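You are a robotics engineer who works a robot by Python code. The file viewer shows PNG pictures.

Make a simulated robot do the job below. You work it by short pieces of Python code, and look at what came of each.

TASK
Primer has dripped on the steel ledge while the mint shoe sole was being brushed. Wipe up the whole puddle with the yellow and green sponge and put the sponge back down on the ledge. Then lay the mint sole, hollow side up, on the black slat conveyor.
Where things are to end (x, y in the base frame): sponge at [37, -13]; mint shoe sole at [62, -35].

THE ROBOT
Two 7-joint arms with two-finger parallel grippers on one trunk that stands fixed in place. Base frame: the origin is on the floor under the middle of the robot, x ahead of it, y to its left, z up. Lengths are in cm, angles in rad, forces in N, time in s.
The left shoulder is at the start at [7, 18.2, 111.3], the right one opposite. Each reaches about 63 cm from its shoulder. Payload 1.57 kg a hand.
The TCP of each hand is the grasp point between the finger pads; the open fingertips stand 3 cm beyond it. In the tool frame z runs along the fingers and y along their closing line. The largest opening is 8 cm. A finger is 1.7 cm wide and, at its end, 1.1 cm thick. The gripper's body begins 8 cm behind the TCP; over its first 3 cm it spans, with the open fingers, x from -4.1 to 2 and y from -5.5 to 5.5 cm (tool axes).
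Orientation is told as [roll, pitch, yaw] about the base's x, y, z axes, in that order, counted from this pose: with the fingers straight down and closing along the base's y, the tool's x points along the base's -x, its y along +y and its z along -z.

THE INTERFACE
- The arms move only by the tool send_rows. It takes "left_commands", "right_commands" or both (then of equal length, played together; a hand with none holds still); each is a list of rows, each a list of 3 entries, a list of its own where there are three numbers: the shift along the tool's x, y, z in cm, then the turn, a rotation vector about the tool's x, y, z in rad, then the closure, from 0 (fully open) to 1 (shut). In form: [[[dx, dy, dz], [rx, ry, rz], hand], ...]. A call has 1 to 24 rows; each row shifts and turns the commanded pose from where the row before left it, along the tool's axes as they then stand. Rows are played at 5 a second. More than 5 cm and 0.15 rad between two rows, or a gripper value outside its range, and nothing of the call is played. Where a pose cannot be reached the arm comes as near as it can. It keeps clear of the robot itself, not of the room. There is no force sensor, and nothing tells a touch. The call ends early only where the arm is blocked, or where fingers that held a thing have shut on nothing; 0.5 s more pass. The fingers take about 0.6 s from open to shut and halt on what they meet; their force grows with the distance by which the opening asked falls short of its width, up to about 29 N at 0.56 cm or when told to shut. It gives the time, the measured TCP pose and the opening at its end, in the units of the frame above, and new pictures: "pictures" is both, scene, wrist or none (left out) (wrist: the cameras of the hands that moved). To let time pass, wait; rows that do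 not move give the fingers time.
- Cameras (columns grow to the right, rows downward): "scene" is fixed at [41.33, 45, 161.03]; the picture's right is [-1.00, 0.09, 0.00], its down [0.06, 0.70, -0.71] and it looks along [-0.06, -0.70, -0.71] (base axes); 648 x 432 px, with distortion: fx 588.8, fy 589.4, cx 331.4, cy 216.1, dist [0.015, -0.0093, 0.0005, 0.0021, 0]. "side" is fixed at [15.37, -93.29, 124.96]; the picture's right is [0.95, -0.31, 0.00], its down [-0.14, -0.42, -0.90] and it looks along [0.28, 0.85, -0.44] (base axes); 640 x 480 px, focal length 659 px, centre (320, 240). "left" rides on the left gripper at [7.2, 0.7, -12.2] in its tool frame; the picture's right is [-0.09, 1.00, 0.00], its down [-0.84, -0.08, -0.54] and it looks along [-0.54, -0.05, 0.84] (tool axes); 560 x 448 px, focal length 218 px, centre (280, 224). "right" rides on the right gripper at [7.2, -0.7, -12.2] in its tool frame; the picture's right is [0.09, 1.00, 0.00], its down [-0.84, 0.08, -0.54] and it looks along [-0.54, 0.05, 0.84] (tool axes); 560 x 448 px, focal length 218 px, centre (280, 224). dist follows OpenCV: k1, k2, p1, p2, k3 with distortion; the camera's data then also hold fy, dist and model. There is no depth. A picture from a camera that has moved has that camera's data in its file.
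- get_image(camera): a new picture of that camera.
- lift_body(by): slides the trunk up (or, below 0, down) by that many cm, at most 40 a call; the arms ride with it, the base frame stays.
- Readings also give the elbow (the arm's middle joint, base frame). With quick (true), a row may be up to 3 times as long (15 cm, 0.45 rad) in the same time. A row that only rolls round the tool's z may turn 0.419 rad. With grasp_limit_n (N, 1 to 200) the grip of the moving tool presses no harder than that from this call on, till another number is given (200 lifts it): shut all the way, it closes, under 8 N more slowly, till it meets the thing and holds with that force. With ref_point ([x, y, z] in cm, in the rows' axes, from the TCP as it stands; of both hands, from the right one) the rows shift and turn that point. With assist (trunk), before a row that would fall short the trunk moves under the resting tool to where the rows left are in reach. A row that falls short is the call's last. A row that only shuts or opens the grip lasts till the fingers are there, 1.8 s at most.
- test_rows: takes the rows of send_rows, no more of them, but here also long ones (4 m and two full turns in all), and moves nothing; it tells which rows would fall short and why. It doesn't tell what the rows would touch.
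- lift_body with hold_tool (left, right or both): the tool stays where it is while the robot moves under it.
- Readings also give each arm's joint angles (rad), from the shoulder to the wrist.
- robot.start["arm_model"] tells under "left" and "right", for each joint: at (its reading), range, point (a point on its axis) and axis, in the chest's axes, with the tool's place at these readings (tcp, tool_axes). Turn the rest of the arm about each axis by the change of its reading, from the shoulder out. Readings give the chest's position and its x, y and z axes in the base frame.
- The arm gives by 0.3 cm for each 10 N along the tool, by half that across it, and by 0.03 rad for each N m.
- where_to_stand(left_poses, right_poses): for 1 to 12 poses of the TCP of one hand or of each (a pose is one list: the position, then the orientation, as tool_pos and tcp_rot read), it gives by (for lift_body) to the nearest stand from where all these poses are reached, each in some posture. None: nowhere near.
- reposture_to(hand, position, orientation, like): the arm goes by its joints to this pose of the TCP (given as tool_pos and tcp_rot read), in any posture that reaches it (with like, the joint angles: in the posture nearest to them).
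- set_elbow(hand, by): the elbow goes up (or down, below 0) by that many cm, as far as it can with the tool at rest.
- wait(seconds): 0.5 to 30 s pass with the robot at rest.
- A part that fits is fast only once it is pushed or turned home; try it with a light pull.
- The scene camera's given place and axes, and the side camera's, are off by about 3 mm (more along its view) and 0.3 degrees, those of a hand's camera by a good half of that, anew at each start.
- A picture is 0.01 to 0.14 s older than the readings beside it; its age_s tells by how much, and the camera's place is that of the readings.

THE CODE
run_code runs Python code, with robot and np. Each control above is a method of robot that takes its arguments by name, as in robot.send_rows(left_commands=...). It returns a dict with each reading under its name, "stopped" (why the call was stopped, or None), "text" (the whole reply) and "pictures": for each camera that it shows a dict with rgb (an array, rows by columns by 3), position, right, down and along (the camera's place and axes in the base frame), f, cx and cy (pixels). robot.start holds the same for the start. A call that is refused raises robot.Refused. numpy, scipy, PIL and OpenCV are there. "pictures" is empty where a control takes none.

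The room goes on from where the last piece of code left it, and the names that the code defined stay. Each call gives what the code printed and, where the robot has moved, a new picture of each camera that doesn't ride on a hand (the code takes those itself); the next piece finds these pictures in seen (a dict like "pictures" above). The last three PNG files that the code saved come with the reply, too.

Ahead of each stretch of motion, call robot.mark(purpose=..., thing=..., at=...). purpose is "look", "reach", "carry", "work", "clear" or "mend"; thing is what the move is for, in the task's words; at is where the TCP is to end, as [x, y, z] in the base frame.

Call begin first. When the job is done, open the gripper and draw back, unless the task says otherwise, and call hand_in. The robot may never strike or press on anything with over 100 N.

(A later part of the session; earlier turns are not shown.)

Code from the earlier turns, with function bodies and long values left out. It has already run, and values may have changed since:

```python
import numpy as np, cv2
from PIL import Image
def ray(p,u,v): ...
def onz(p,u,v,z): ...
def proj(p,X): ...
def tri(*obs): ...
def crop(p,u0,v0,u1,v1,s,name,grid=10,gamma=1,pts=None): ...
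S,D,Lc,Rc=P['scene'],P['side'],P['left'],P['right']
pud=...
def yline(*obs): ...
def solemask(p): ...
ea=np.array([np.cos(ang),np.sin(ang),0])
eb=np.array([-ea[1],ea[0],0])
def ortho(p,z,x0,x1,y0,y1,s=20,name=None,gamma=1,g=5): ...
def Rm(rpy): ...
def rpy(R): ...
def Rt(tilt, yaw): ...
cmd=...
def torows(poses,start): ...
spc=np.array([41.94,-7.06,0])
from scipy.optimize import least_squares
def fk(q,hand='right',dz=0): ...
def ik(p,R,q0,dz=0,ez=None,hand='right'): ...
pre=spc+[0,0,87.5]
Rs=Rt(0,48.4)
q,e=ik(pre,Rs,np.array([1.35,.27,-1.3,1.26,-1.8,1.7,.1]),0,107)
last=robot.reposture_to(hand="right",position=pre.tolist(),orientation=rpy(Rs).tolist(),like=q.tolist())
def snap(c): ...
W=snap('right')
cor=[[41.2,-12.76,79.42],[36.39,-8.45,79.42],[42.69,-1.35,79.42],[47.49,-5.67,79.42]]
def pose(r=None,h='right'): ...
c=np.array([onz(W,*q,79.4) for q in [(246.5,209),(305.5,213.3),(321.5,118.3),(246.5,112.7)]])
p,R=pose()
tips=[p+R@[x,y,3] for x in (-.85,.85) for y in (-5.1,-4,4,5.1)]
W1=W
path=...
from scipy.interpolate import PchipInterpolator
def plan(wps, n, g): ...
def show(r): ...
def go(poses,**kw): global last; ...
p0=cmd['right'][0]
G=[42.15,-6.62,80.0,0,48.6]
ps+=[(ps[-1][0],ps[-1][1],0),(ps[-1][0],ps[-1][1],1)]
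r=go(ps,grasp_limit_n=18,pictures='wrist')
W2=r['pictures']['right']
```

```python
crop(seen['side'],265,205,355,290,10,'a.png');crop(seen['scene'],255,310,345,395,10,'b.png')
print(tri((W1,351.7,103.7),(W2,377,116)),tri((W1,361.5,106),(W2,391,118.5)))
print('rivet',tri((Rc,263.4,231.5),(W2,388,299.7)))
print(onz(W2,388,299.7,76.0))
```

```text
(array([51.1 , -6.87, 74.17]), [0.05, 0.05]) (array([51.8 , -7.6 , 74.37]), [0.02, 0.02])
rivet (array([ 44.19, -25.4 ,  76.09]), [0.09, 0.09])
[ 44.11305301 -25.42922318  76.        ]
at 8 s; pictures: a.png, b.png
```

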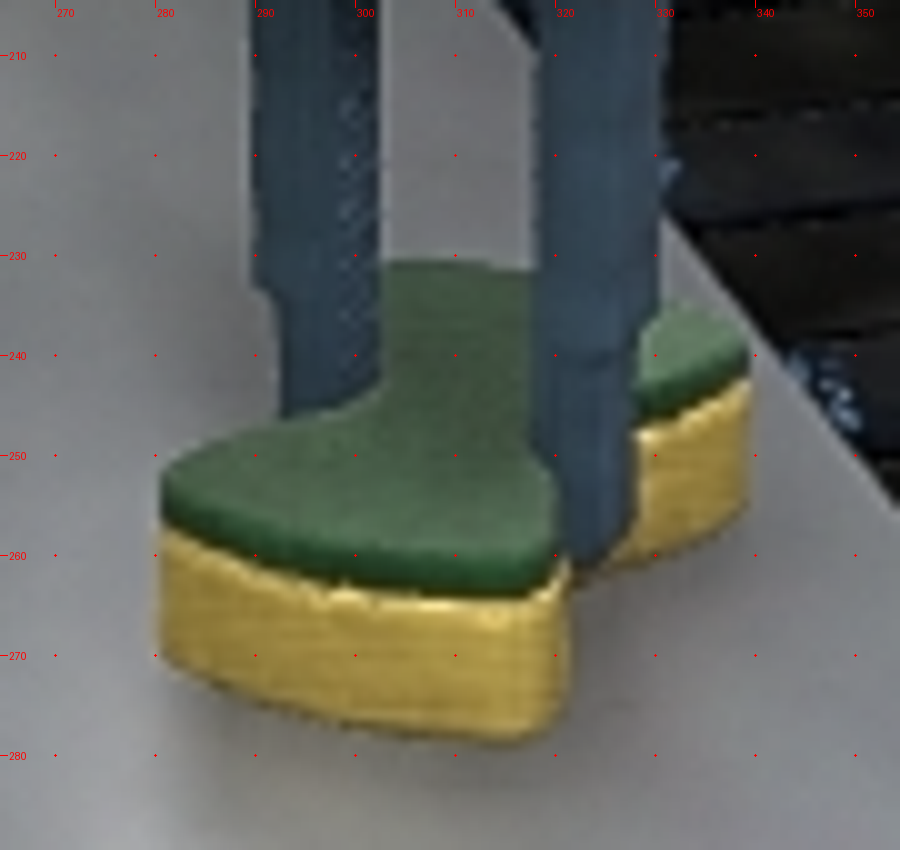

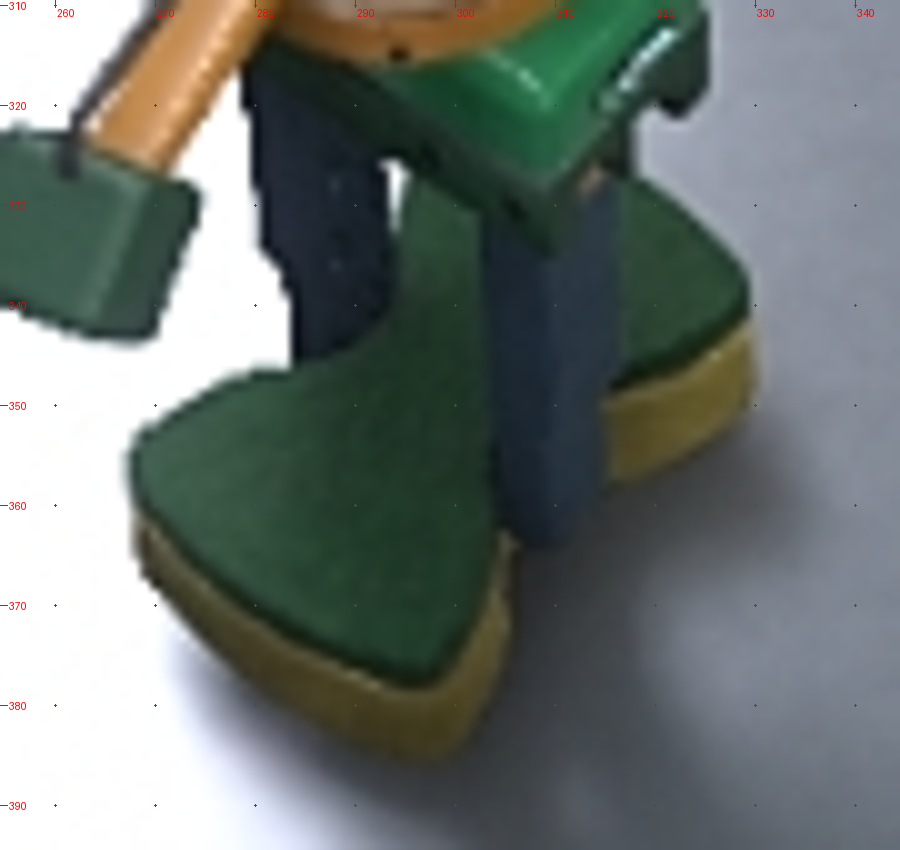

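```python
H=[35.0,-16.5,80.8,0,10]
robot.mark(purpose="carry",thing="yellow and green sponge",at=H[:3])
r=go(plan([G,[41.7,-7.3,82.0,0,46],[36.2,-14.6,82.2,0,15],H],9,1),pictures='wrist')
W3=r['pictures']['right'];crop(W3,130,0,560,330,3,'a.png',grid=20,pts=[onz(S,*q,76.3)+[.2,.5,-.3] for q in pud])
```

```text
t 10.6 stopped None pos [35.03, -16.5, 80.84] rot [-0.001, 0.003, -2.964] open 2.5 q [1.038, 0.791, -1.302, 1.824, -1.962, 1.541, 0.812] elbow [22.06, -32.1, 103.13] chest [0.35, 0.03, 111.35] left [42.6, 27.36, 96.61]
at 11 s; pictures: scene, side, a.png
```

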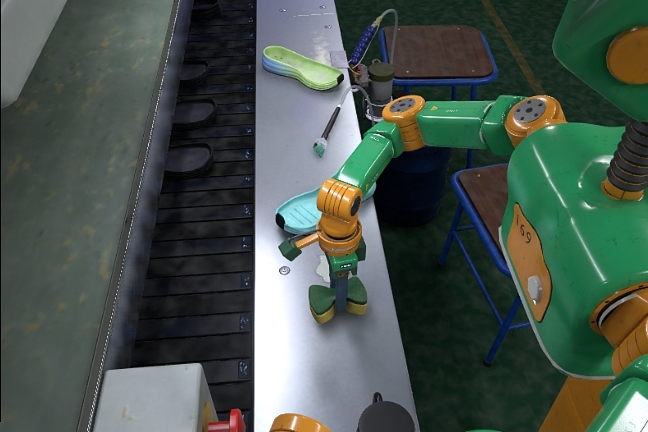

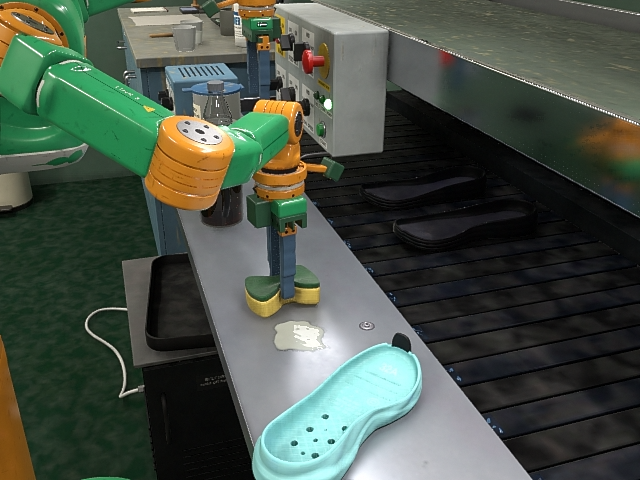

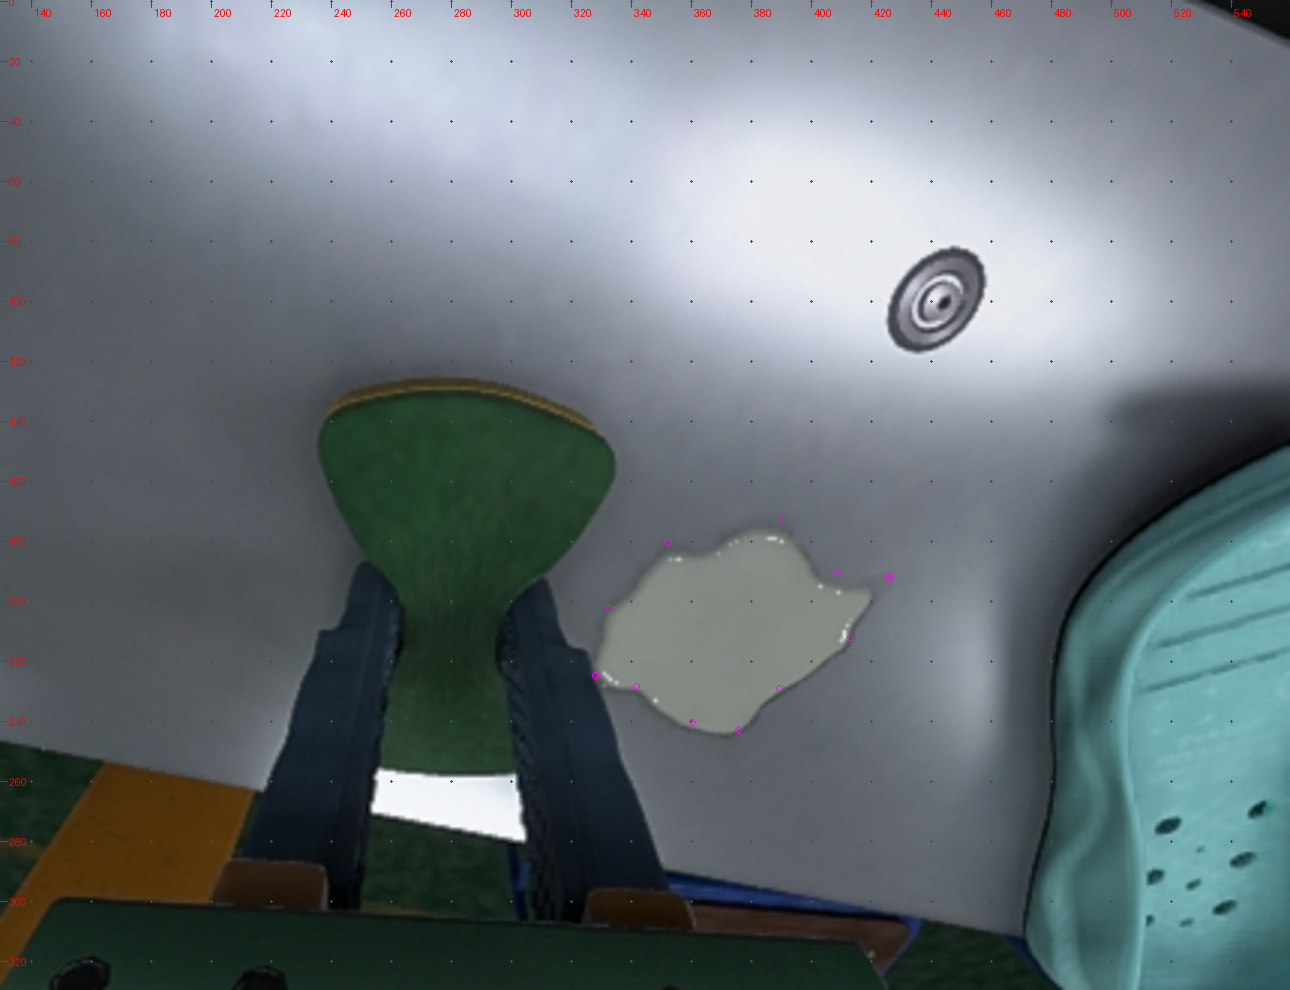

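```python
print([onz(W3,*q,76.6).round(1) for q in [(559,148),(520,168),(495,188),(482,215),(480,260),(471,305)]])
gS=0.5
robot.mark(purpose="work",thing="primer puddle",at=[34.8,-17.0,79.95])
a=[34.9,-17.0,79.95,0,10];b=[34.8,-29.0,79.95,0,12];c=[34.8,-17.0,79.95,0,10]
ps=plan([H,a],2,1)+[(np.array(a[:3]),Rt(0,10),gS)]+plan([a,b],18,gS)
r=go(ps,pictures='both')
W4=r['pictures']['right'];crop(W4,100,40,560,380,3,'a.png',grid=20)
crop(r['pictures']['side'],240,270,370,380,8,'b.png')
```

```text
[array([ 43.6, -35.4,  76.6]), array([ 41.6, -33.9,  76.6]), array([ 39.7, -33.3,  76.6]), array([ 37.3, -34.2,  76.6]), array([ 32.9, -37.9,  76.6]), array([ 26.8, -42.2,  76.6])]
t 15.3 stopped None pos [35.07, -29.28, 80.13] rot [0.002, -0.005, -2.929] open 4.09 q [0.974, 1.134, -1.248, 1.672, -1.84, 1.377, 0.312] elbow [16.97, -37.19, 105.79] chest [0.31, 0.01, 111.35] left [42.58, 27.34, 96.61]
Traceback (most recent call last):
  File "code16", line 9, in <module>
    crop(r['pictures']['side'],240,270,370,380,8,'b.png')
         ~~~~~~~~~~~~~^^^^^^^^
KeyError: 'side'
at 15 s; pictures: scene, side, a.png
```

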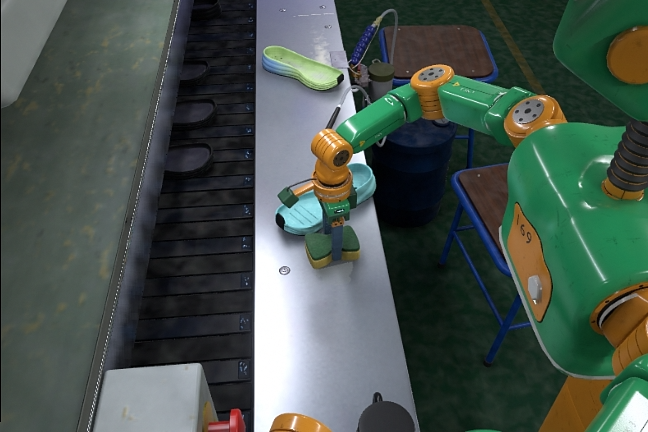

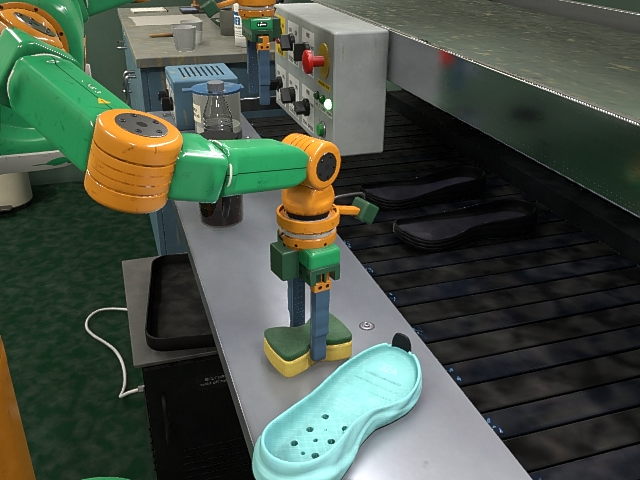

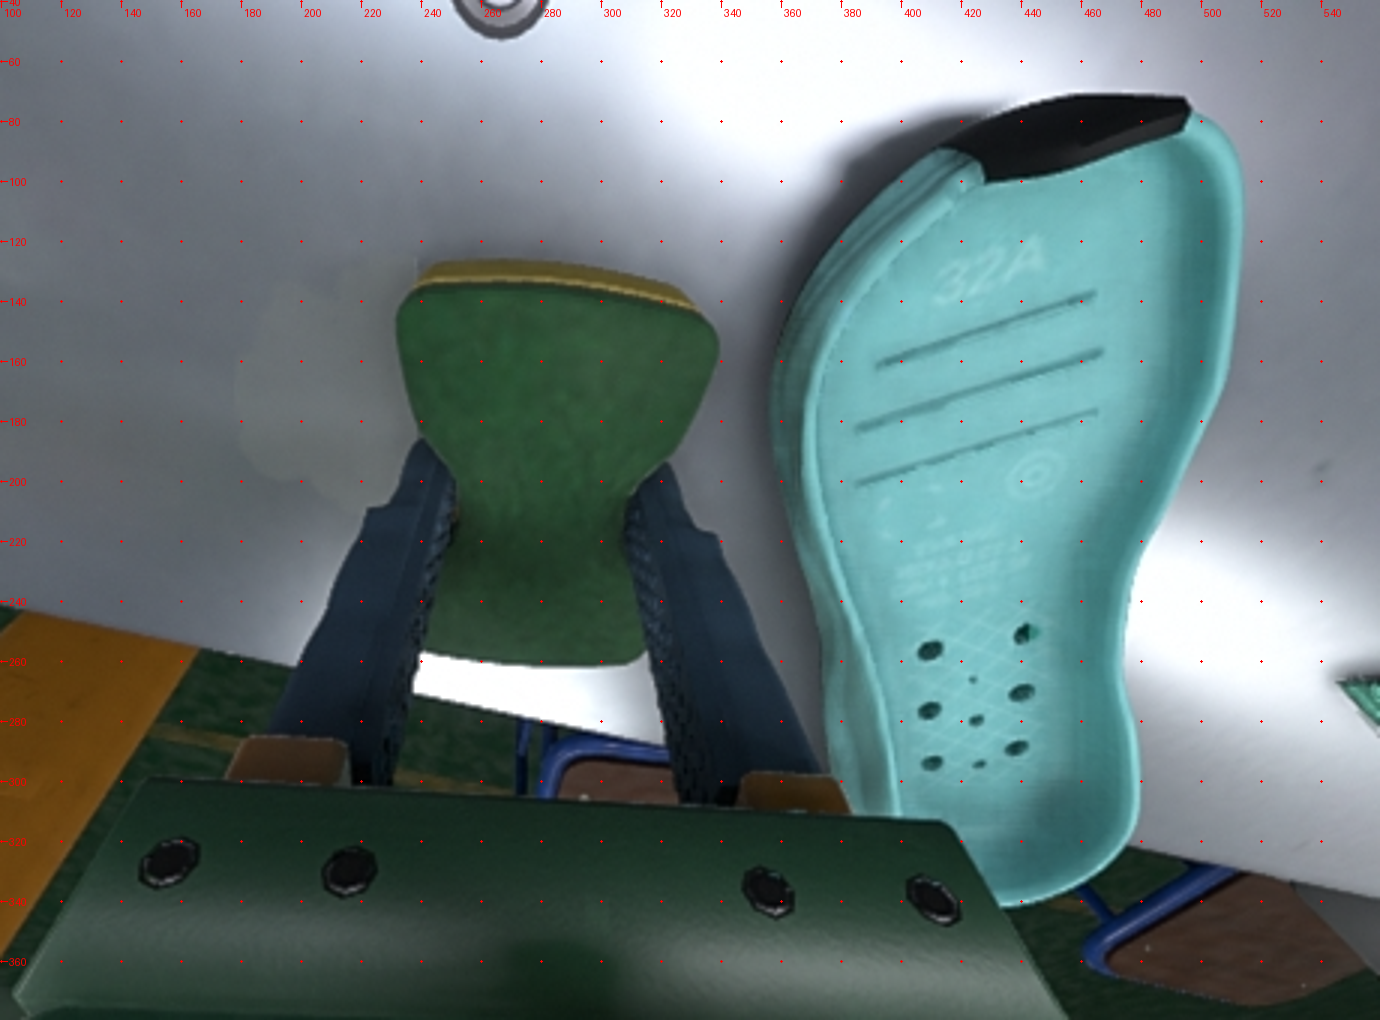

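```python
c=[35.0,-16.5,79.8,0,10]
robot.mark(purpose="work",thing="primer puddle",at=c[:3])
r=go(plan([b,[34.9,-28.6,79.8,0,12],c],18,gS),pictures='wrist')
W5=r['pictures']['right'];crop(W5,200,60,520,300,4,'a.png',grid=20)
def stretch(p,u0,v0,u1,v1,s,name):
    a=p['rgb'][v0:v1,u0:u1].astype(np.float32)
    y=cv2.GaussianBlur((a[...,1]-a[...,2])/(a.mean(2)+1),(0,0),1)
    m=np.median(y);Image.fromarray(np.clip(128+(y-m)*2500,0,255).astype(np.uint8)).resize(((u1-u0)*s,(v1-v0)*s),Image.BICUBIC).save(name)
stretch(W5,200,60,520,300,4,'b.png')
crop(snap('side'),240,270,370,380,8,'c.png')
```

```text
t 19.3 stopped None pos [35.24, -16.62, 79.98] rot [0.005, 0.001, -2.962] open 4.15 q [1.005, 0.771, -1.29, 1.791, -1.991, 1.532, 0.791] elbow [21.94, -31.78, 102.91] chest [0.22, 0.01, 111.37] left [42.57, 27.34, 96.62]
at 19 s; pictures: scene, side, a.png, b.png, c.png
```

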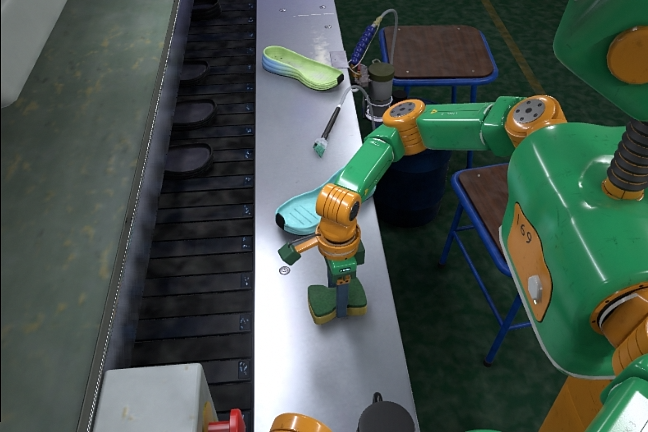

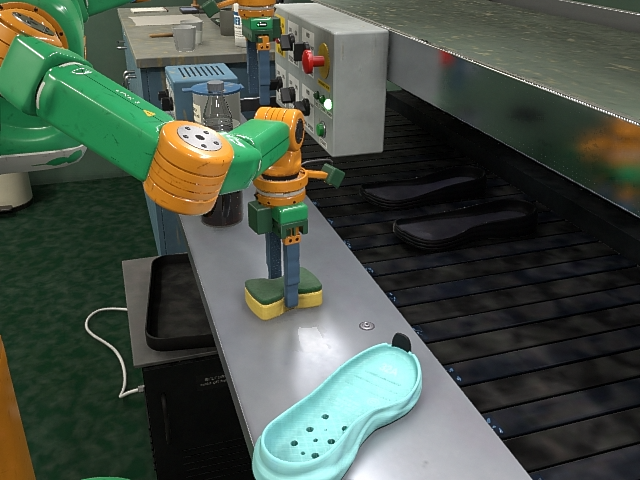

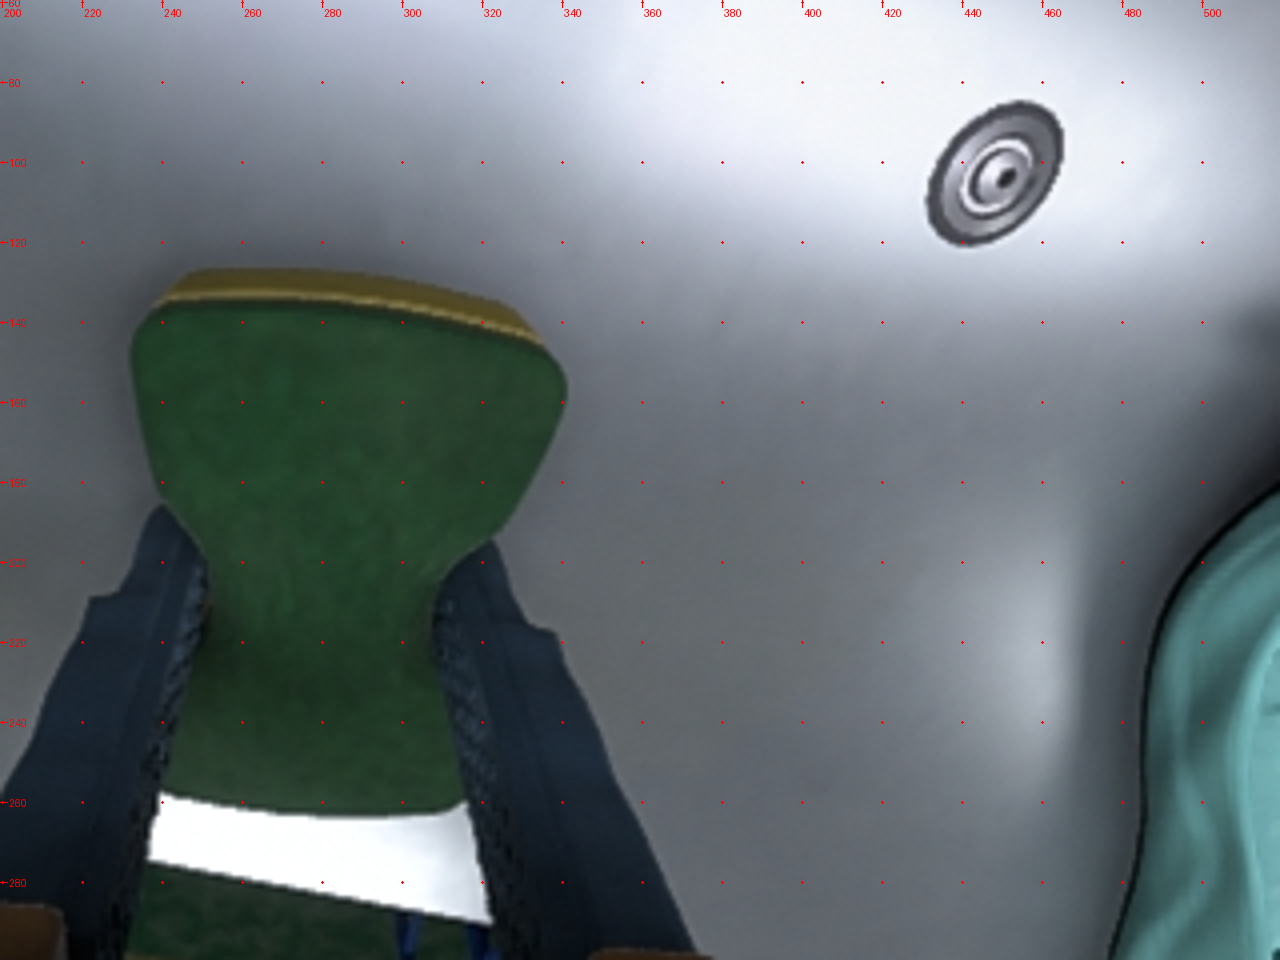

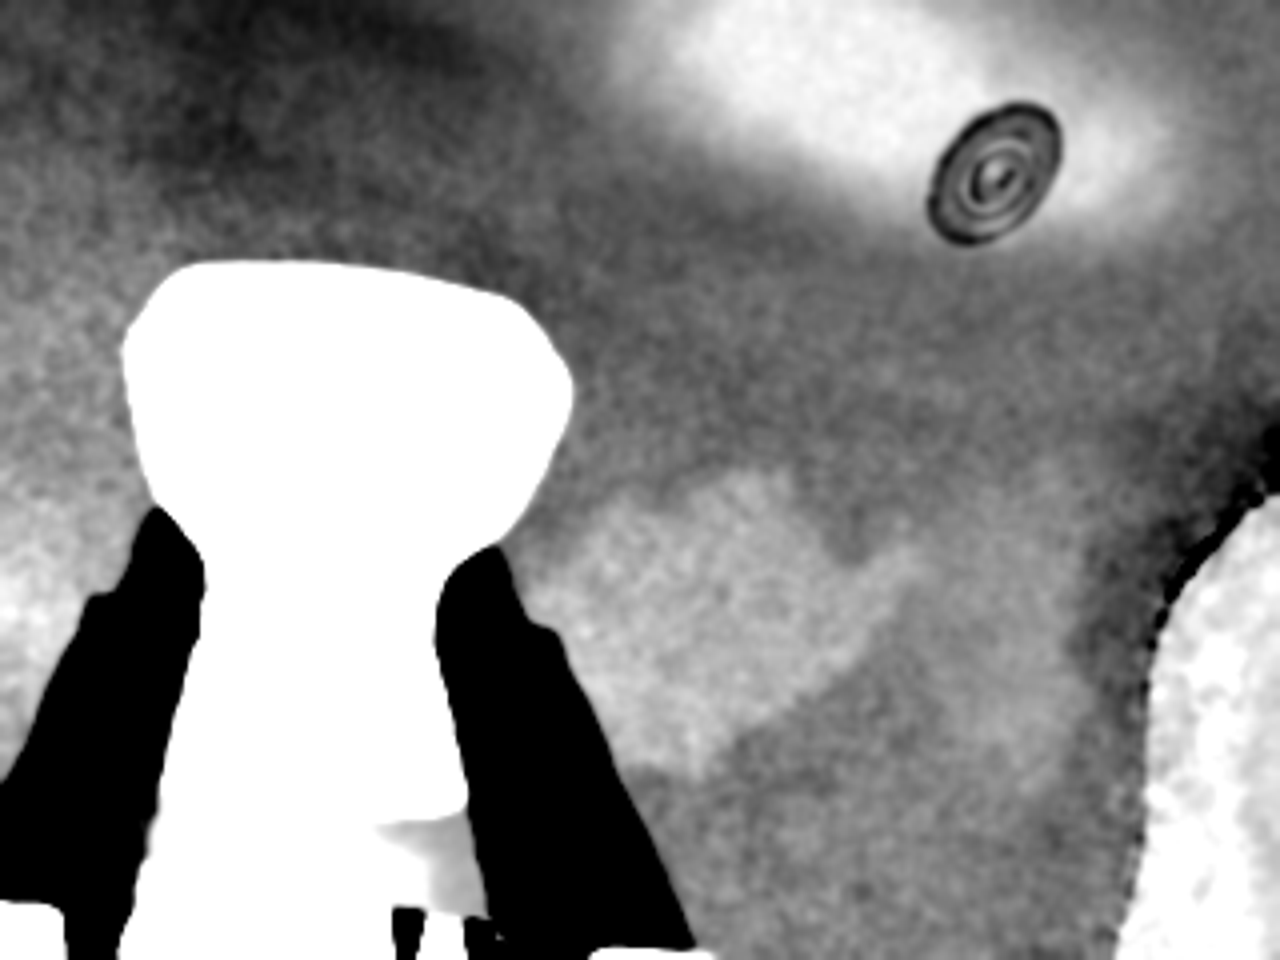

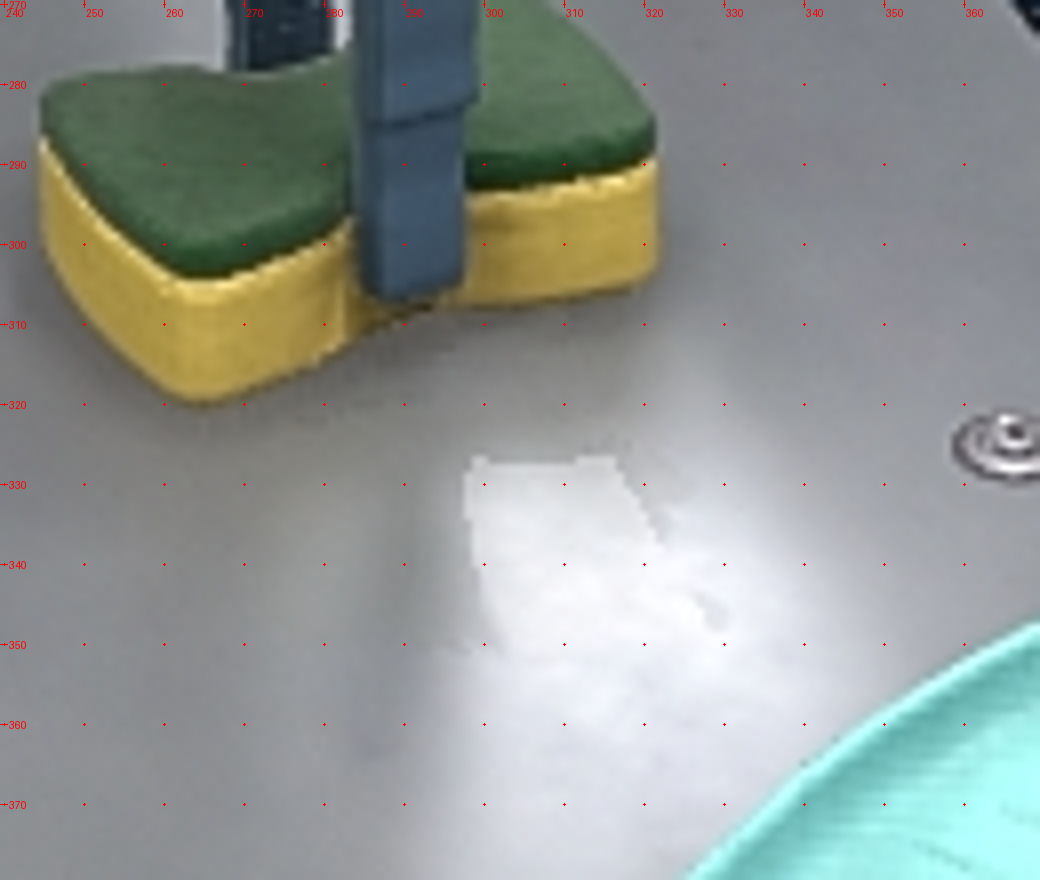

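```python
b2=[34.7,-28.9,79.7,0,12];c2=[35.0,-16.0,79.7,0,10]
robot.mark(purpose="work",thing="primer puddle",at=c2[:3])
r=go(plan([c,[34.9,-17.5,79.7,0,10],b2],12,gS)+plan([b2,c2],12,gS),pictures='wrist')
W6=r['pictures']['right'];crop(W6,200,60,520,300,4,'a.png',grid=20)
stretch(W6,200,60,520,300,4,'b.png')
crop(snap('side'),240,270,370,380,8,'c.png')
```

```text
t 24.5 stopped None pos [35.01, -16.08, 79.97] rot [0.01, -0.003, -2.964] open 4.15 q [1.026, 0.754, -1.321, 1.789, -1.986, 1.531, 0.819] elbow [22.16, -31.67, 103.04] chest [0.22, 0.0, 111.35] left [42.57, 27.33, 96.63]
at 24 s; pictures: scene, side, a.png, b.png, c.png
```

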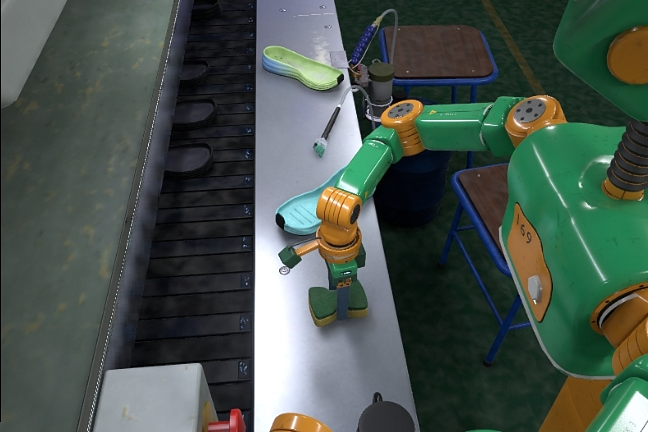

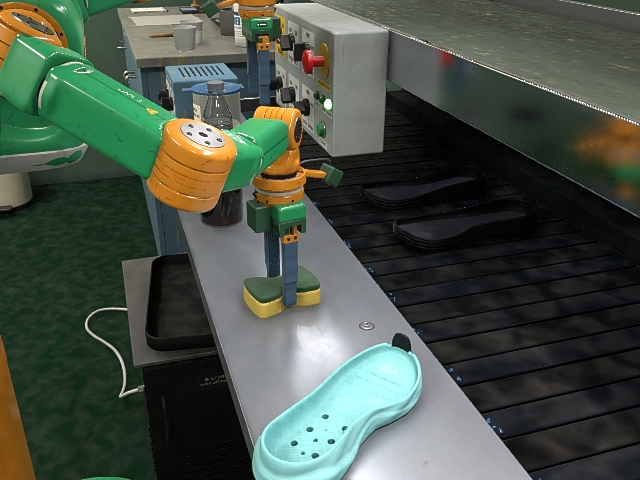

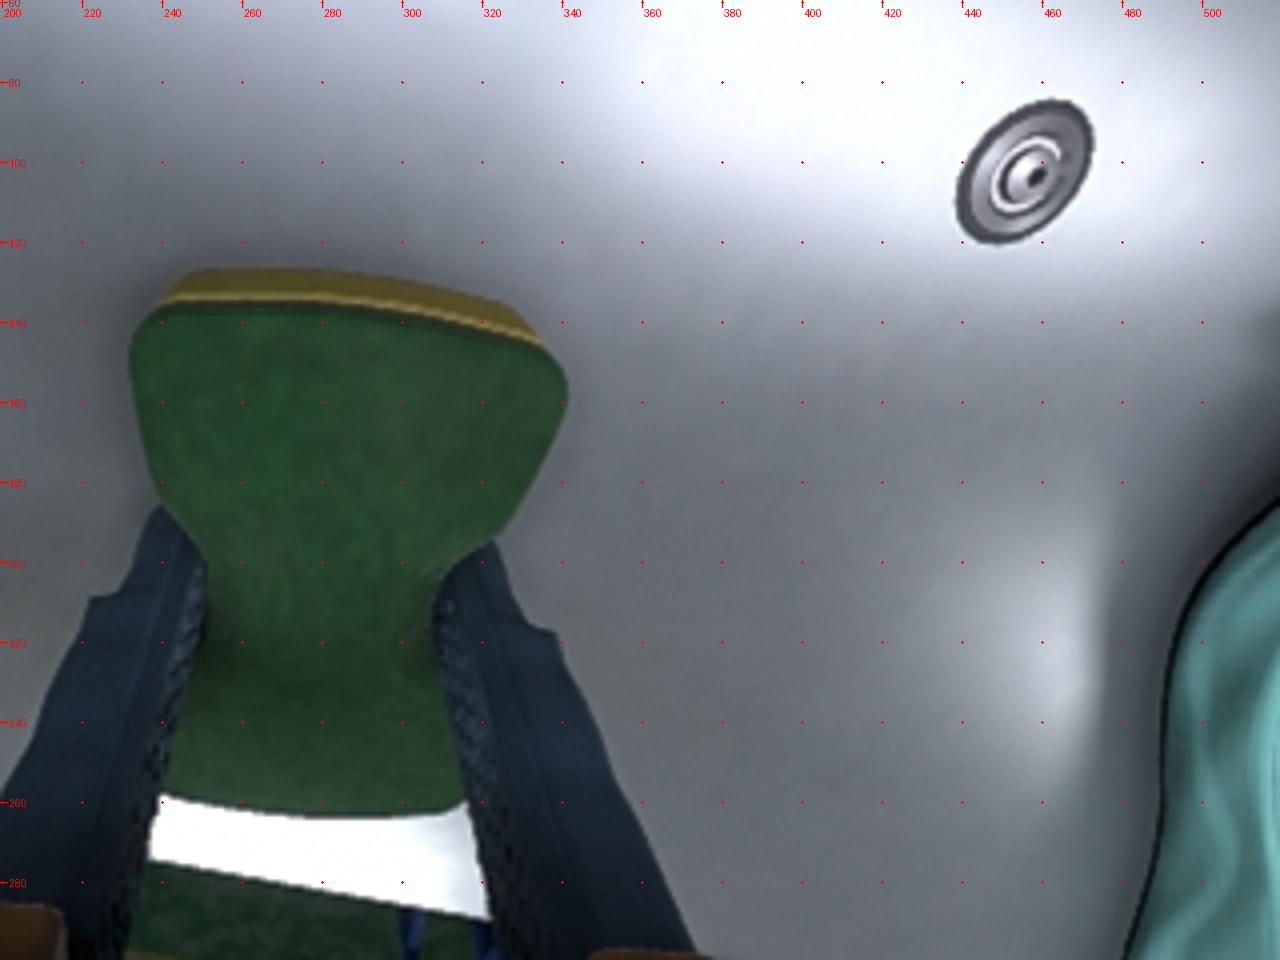

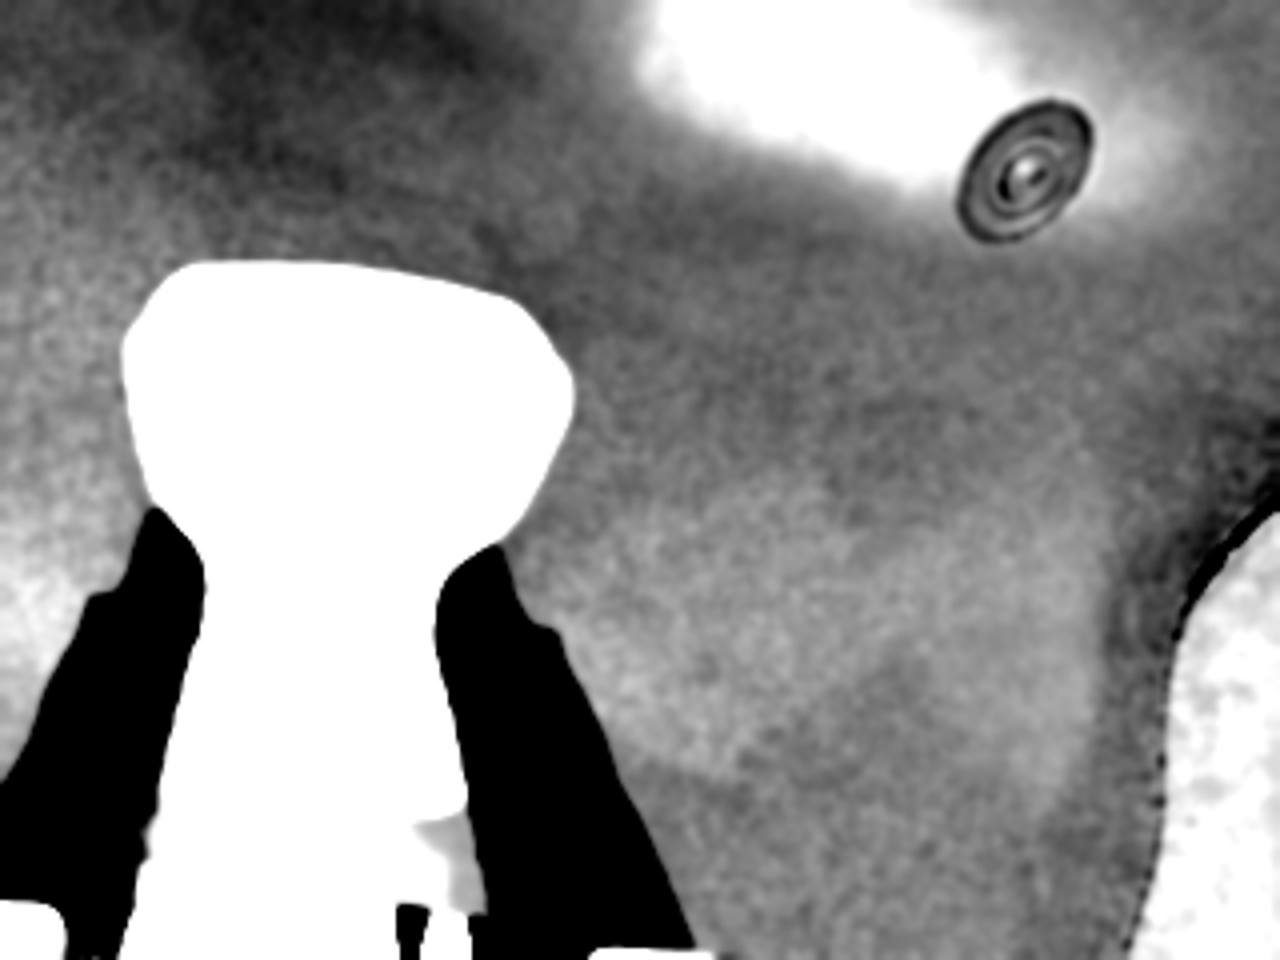

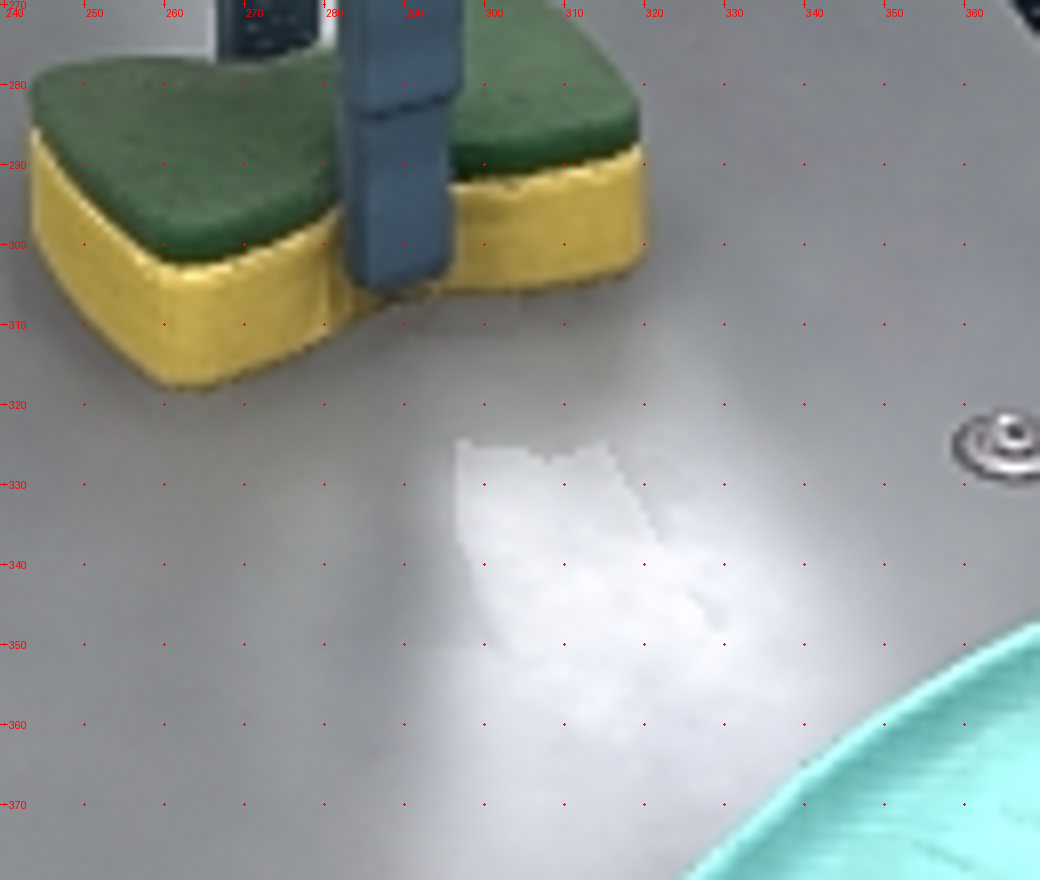

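```python
def omap(p,z=76.0,s=20):
    xs=np.arange(42,28,-1/s);ys=np.arange(-18,-33,-1/s)
    XX,YY=np.meshgrid(xs,ys,indexing='ij')
    uv=proj(p,np.stack([XX.ravel(),YY.ravel(),np.full(XX.size,z)],1)).astype(np.float32).reshape(*XX.shape,2)
    return cv2.remap(p['rgb'].astype(np.float32),uv[...,0],uv[...,1],cv2.INTER_LINEAR)
def chroma(a): return (a[...,1]-a[...,2])/(a.mean(2)+1)
from scipy.ndimage import binary_erosion,binary_dilation,label
c3=chroma(omap(W3));l,n=label(c3>0.0);pm=l==l[140,140]
inner=binary_erosion(pm,iterations=5)&~binary_erosion(pm,iterations=15);outer=binary_dilation(pm,iterations=15)&~binary_dilation(pm,iterations=5)
def resid(p,cols=(90,230)):
    c=chroma(omap(p));k=np.zeros_like(pm);k[:,cols[0]:cols[1]]=1
    return round(float(np.median(c[inner&k])-np.median(c[outer&k])),4)
def avg(c,n=6):
    ps=[snap(c) for _ in range(n)];p=dict(ps[0]);p['rgb']=np.mean([x['rgb'] for x in ps],0);return p
W7=avg('right')
print(resid(W3),resid(W4,(40,110)),resid(W5),resid(W6),resid(W7))
ims=[]
for p in (W3,W4,W5,W6,W7):
    c_=cv2.GaussianBlur(chroma(omap(p)),(0,0),2);ims.append(np.clip(128+(c_-np.median(c_[outer]))*2500,0,255))
Image.fromarray(np.hstack(ims).astype(np.uint8)).save('a.png')
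crop(snap('side'),240,270,370,380,8,'c.png')
```

```text
0.1081 0.0236 0.0199 0.0115 0.0109
at 24 s; pictures: a.png, c.png
```

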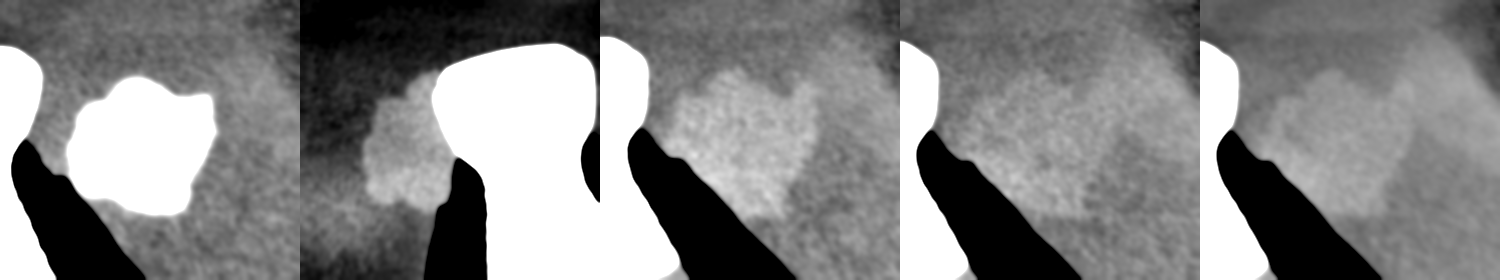

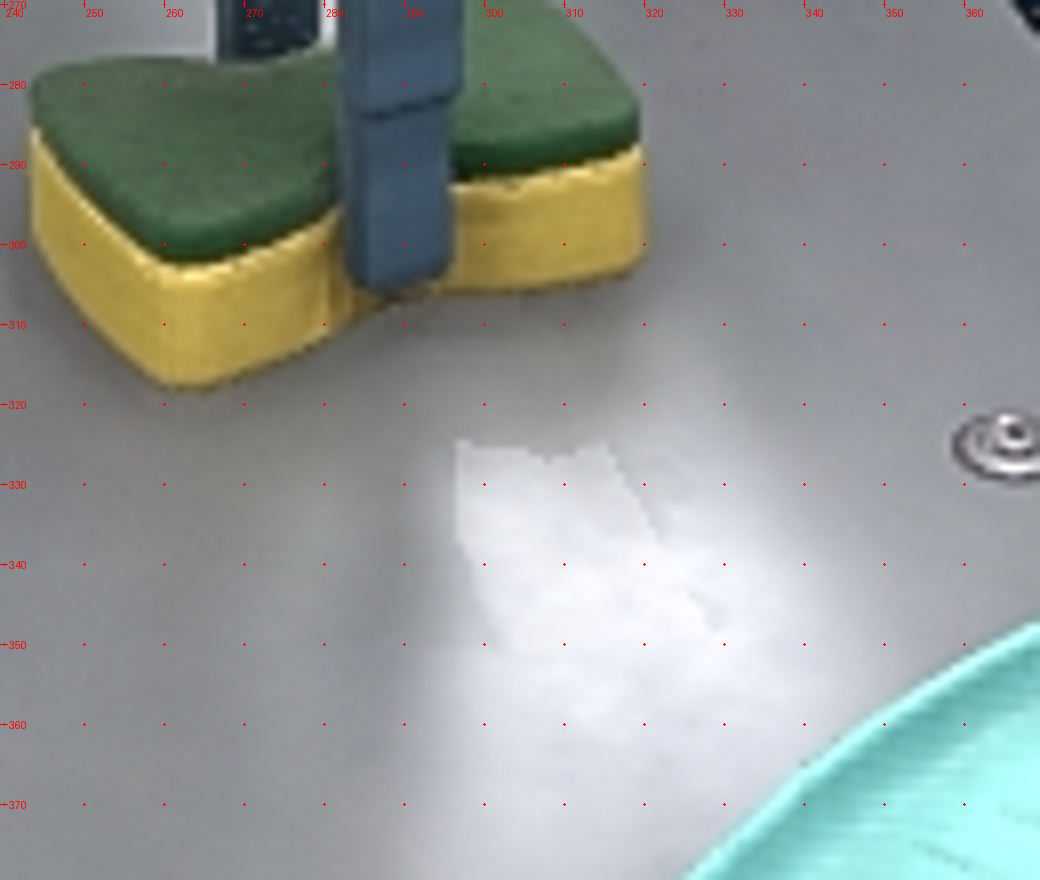

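```python
last=robot.wait(seconds=3);show(last)
W8=avg('right');print(resid(W8))
crop(snap('side'),240,270,370,380,8,'c.png')
```

```text
t 27.5 stopped None pos [35.01, -16.08, 79.97] rot [0.008, -0.001, -2.964] open 4.15 q [1.026, 0.756, -1.321, 1.789, -1.986, 1.529, 0.817] elbow [22.16, -31.67, 103.04] chest [0.22, 0.0, 111.35] left [42.57, 27.33, 96.62]
0.007
at 27 s; pictures: scene, side, c.png
```

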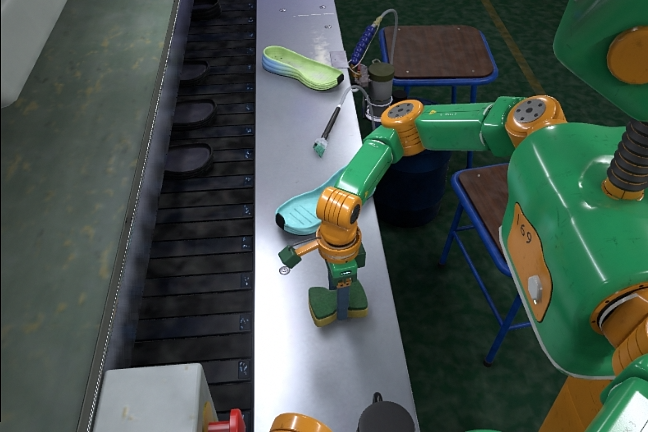

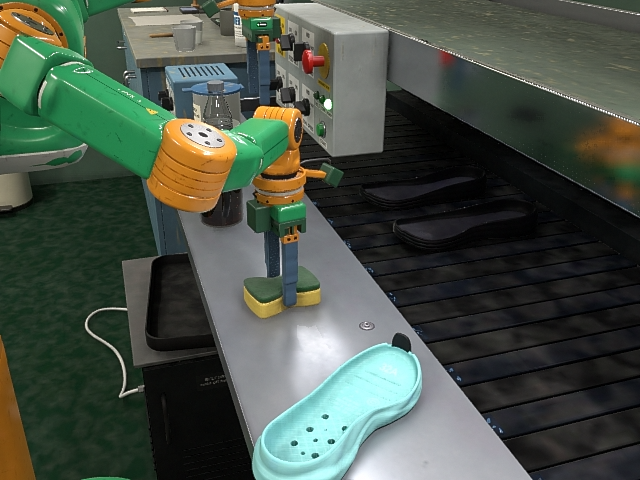

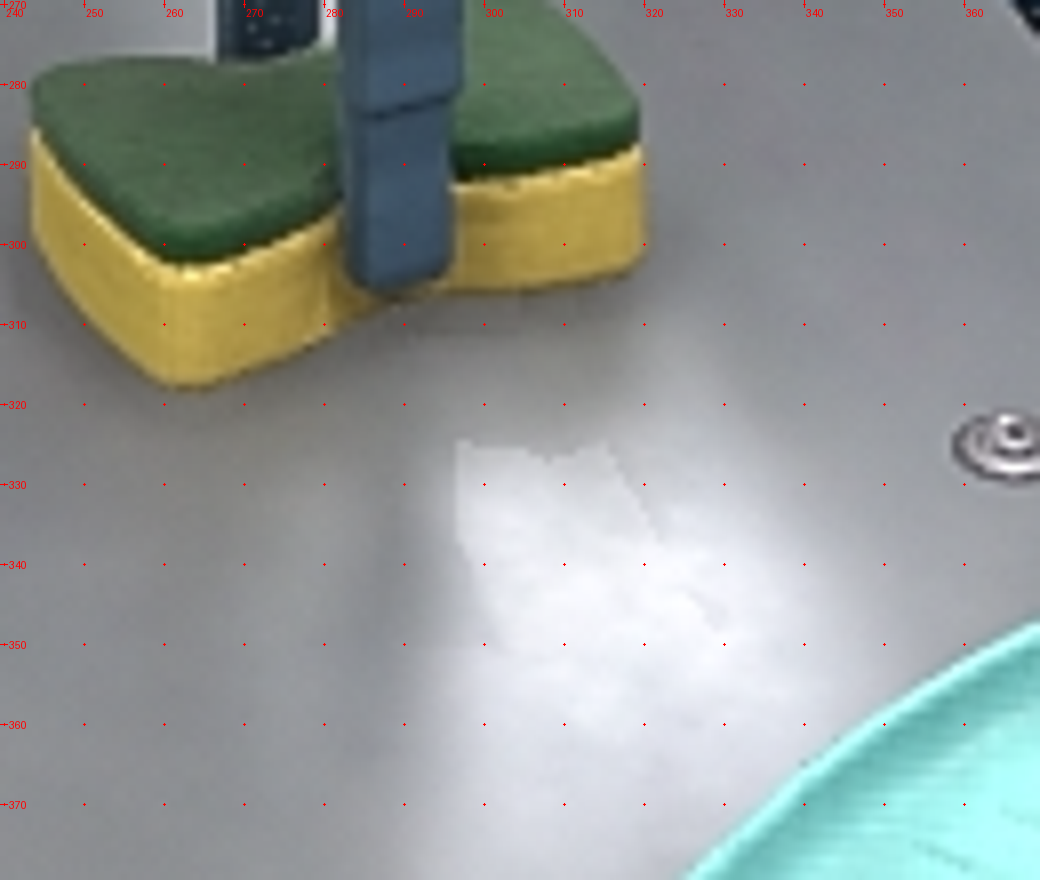

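```python
S2=dict(S);S2['cy']=S['cy']-4.0
D2=dict(D);D2['cx']=D['cx']-1.2;D2['cy']=D['cy']-1.0
hs=[]
for n,a_,b_,c_,d_ in [('h1',(346.6,181.3),(314.6,455),(148,165.6),(438.4,288.7)),('h2',(354.8,187.6),(293.8,442.7),(158.6,158.6),(410.3,294)),('h3',(337.2,186.8),(330.8,441),(158.5,177),(440,270.3)),('h4',(345.7,193.8),(309.2,429),(169.4,170.3),(409.4,276.3)),('h5',(328.4,192.4),(344.5,427.8),(168.8,187.2),(441.7,250.5)),('h6',(336,199.5),(324.7,416),(179.5,181.5),(409.6,256.3))]:
    x=tri((S2,*a_),(D2,*b_),(Rc,*c_),(W4,*d_));hs.append(x[0]);print(n,x,tri((Rc,*c_),(W4,*d_)))
print('spot',tri((S2,296.5,181.5),(D2,425,462),(Rc,151,210.7),(W4,540.5,195.5)))
print('mark',tri((S2,244.5,245.5),(D2,450,369.5)),tri((S2,243.8,238.5),(D2,458.5,378)),tri((S2,245.5,205.5),(D2,500.5,430.3)))
o0=np.r_[np.mean(hs,0)[:2],0];print(o0)
from scipy.interpolate import splprep,splev
def dense(pts,n=300):
    t,_=splprep(np.array(pts,float).T,s=0,k=3);return np.array(splev(np.linspace(0,1,n),t)).T
def section(curves,a):
    # find b,z at station a such that projection lies on each curve
    def f(x):
        X=o0+a*ea+x[0]*eb+[0,0,x[1]];out=[]
        for p,cv in curves:
            uv=proj(p,X)[0];i=np.clip(np.argmin(((cv-uv)**2).sum(1)),1,len(cv)-2);t=cv[i+1]-cv[i-1];t/=np.linalg.norm(t)
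            d=uv-cv[i];out.append((d[0]*t[1]-d[1]*t[0])*((X-p['position'])@p['along'])/p['f'])
        return out
    return f
rimL=[(S2,dense([(368,180),(360,186.5),(350,193.5),(342,200.5),(334,207.5),(326,215.5),(318,222.5),(308,227)])),(D2,dense([(265,427),(272,420),(285,410.5),(298,401.5),(310,393),(320,384),(330,374.5),(345,362),(360,351.5)])),(W4,dense([(398,308),(397,290),(392,265),(384,240),(376,215),(370,192),(369.5,170)]))]
rimR=[(S2,dense([(346,164.5),(338,170.5),(330,178),(322,185),(312,190),(302,193.5),(292,197.5),(282,204)])),(D2,dense([(320,457),(333,447.5),(343,435),(353,422),(363,414.5),(375,409),(390,404.5),(402,399)])),(W4,dense([(477.5,310),(477.5,290),(473.5,268),(473,250),(476.5,229),(487,207),(498,186),(507,165)]))]
for a_ in range(-2,9):
    out=[]
    for cv,b0 in ((rimL,3),(rimR,-3)):
        s=least_squares(section(cv,a_),[b0,80],diff_step=1e-3);out.append((s.x.round(2).tolist(),round(float(np.abs(s.fun).max()),2)))
    print(a_,out)
ab=lambda X:[round(float((X-o0)@ea),1),round(float((X-o0)@eb),2)]
print('baseL',[ab(onz(W4,*q,76.1)) for q in [(375,285),(373,255),(369,232),(362,205),(357,180)]],[ab(onz(W3,*q,76.1)) for q in [(480,260),(479,275),(475,290),(471,305),(480,235)]])
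print('baseL scene',[ab(onz(S2,*q,76.1)) for q in [(365,200.5),(355,206),(345,211.5),(337,216),(330,221),(322,227.5)]])
print('baseR',[ab(onz(D2,*q,76.1)) for q in [(345,473),(354,457),(360,445),(366,437.5),(374,431),(382,427),(392,422.5)]])
```

```text
h1 (array([ 30.12, -47.14,  77.59]), [0.15, 0.21, 0.33, 0.14]) (array([ 30.23, -46.94,  77.95]), [0.14, 0.14])
h2 (array([ 28.63, -44.94,  77.63]), [0.11, 0.2, 0.31, 0.14]) (array([ 28.76, -44.74,  77.97]), [0.13, 0.13])
h3 (array([ 32.24, -45.72,  77.48]), [0.15, 0.18, 0.31, 0.16]) (array([ 32.31, -45.53,  77.84]), [0.15, 0.15])
h4 (array([ 30.7 , -43.43,  77.5 ]), [0.16, 0.19, 0.32, 0.15]) (array([ 30.81, -43.25,  77.87]), [0.14, 0.14])
h5 (array([ 34.24, -44.27,  77.39]), [0.15, 0.18, 0.29, 0.14]) (array([ 34.29, -44.07,  77.78]), [0.11, 0.11])
h6 (array([ 32.84, -41.97,  77.41]), [0.14, 0.18, 0.29, 0.16]) (array([ 32.91, -41.8 ,  77.8 ]), [0.12, 0.12])
spot (array([ 40.77, -49.81,  75.92]), [0.15, 0.18, 0.35, 0.09])
mark (array([ 51.88, -34.47,  73.29]), [0.04, 0.04]) (array([ 52.05, -36.35,  73.32]), [0.04, 0.04]) (array([ 51.94, -45.97,  73.27]), [0.11, 0.11])
[ 31.46166667 -44.57833333   0.        ]
-2 [([3.52, 79.72], 0.01), ([-3.35, 79.6], 0.07)]
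-1 [([3.48, 79.62], 0.04), ([-3.19, 79.5], 0.07)]
0 [([3.45, 79.52], 0.06), ([-2.99, 79.41], 0.06)]
1 [([3.45, 79.37], 0.08), ([-2.8, 79.29], 0.07)]
2 [([3.48, 79.18], 0.1), ([-2.67, 79.14], 0.09)]
3 [([3.56, 78.99], 0.12), ([-2.64, 78.94], 0.11)]
4 [([3.66, 78.84], 0.12), ([-2.71, 78.75], 0.08)]
5 [([3.79, 78.73], 0.11), ([-2.91, 78.57], 0.03)]
6 [([3.94, 78.59], 0.1), ([-3.25, 78.41], 0.02)]
7 [([4.09, 78.43], 0.12), ([-3.67, 78.26], 0.05)]
8 [([4.23, 78.26], 0.13), ([-4.03, 78.15], 0.06)]
baseL [[-2.2, 4.33], [2.3, 4.17], [5.2, 4.27], [8.3, 4.57], [10.6, 4.69]] [[4.4, 4.14], [2.0, 3.97], [-0.5, 4.1], [-3.3, 4.25], [7.9, 4.55]]
baseL scene [[-2.5, 4.57], [0.1, 4.44], [2.8, 4.32], [4.9, 4.24], [6.8, 4.4], [9.2, 4.75]]
baseR [[-1.8, -4.21], [0.5, -3.73], [2.3, -3.3], [3.5, -3.2], [4.8, -3.36], [5.9, -3.71], [7.1, -4.21]]
at 27 s; pictures: none, as the robot has not moved
```

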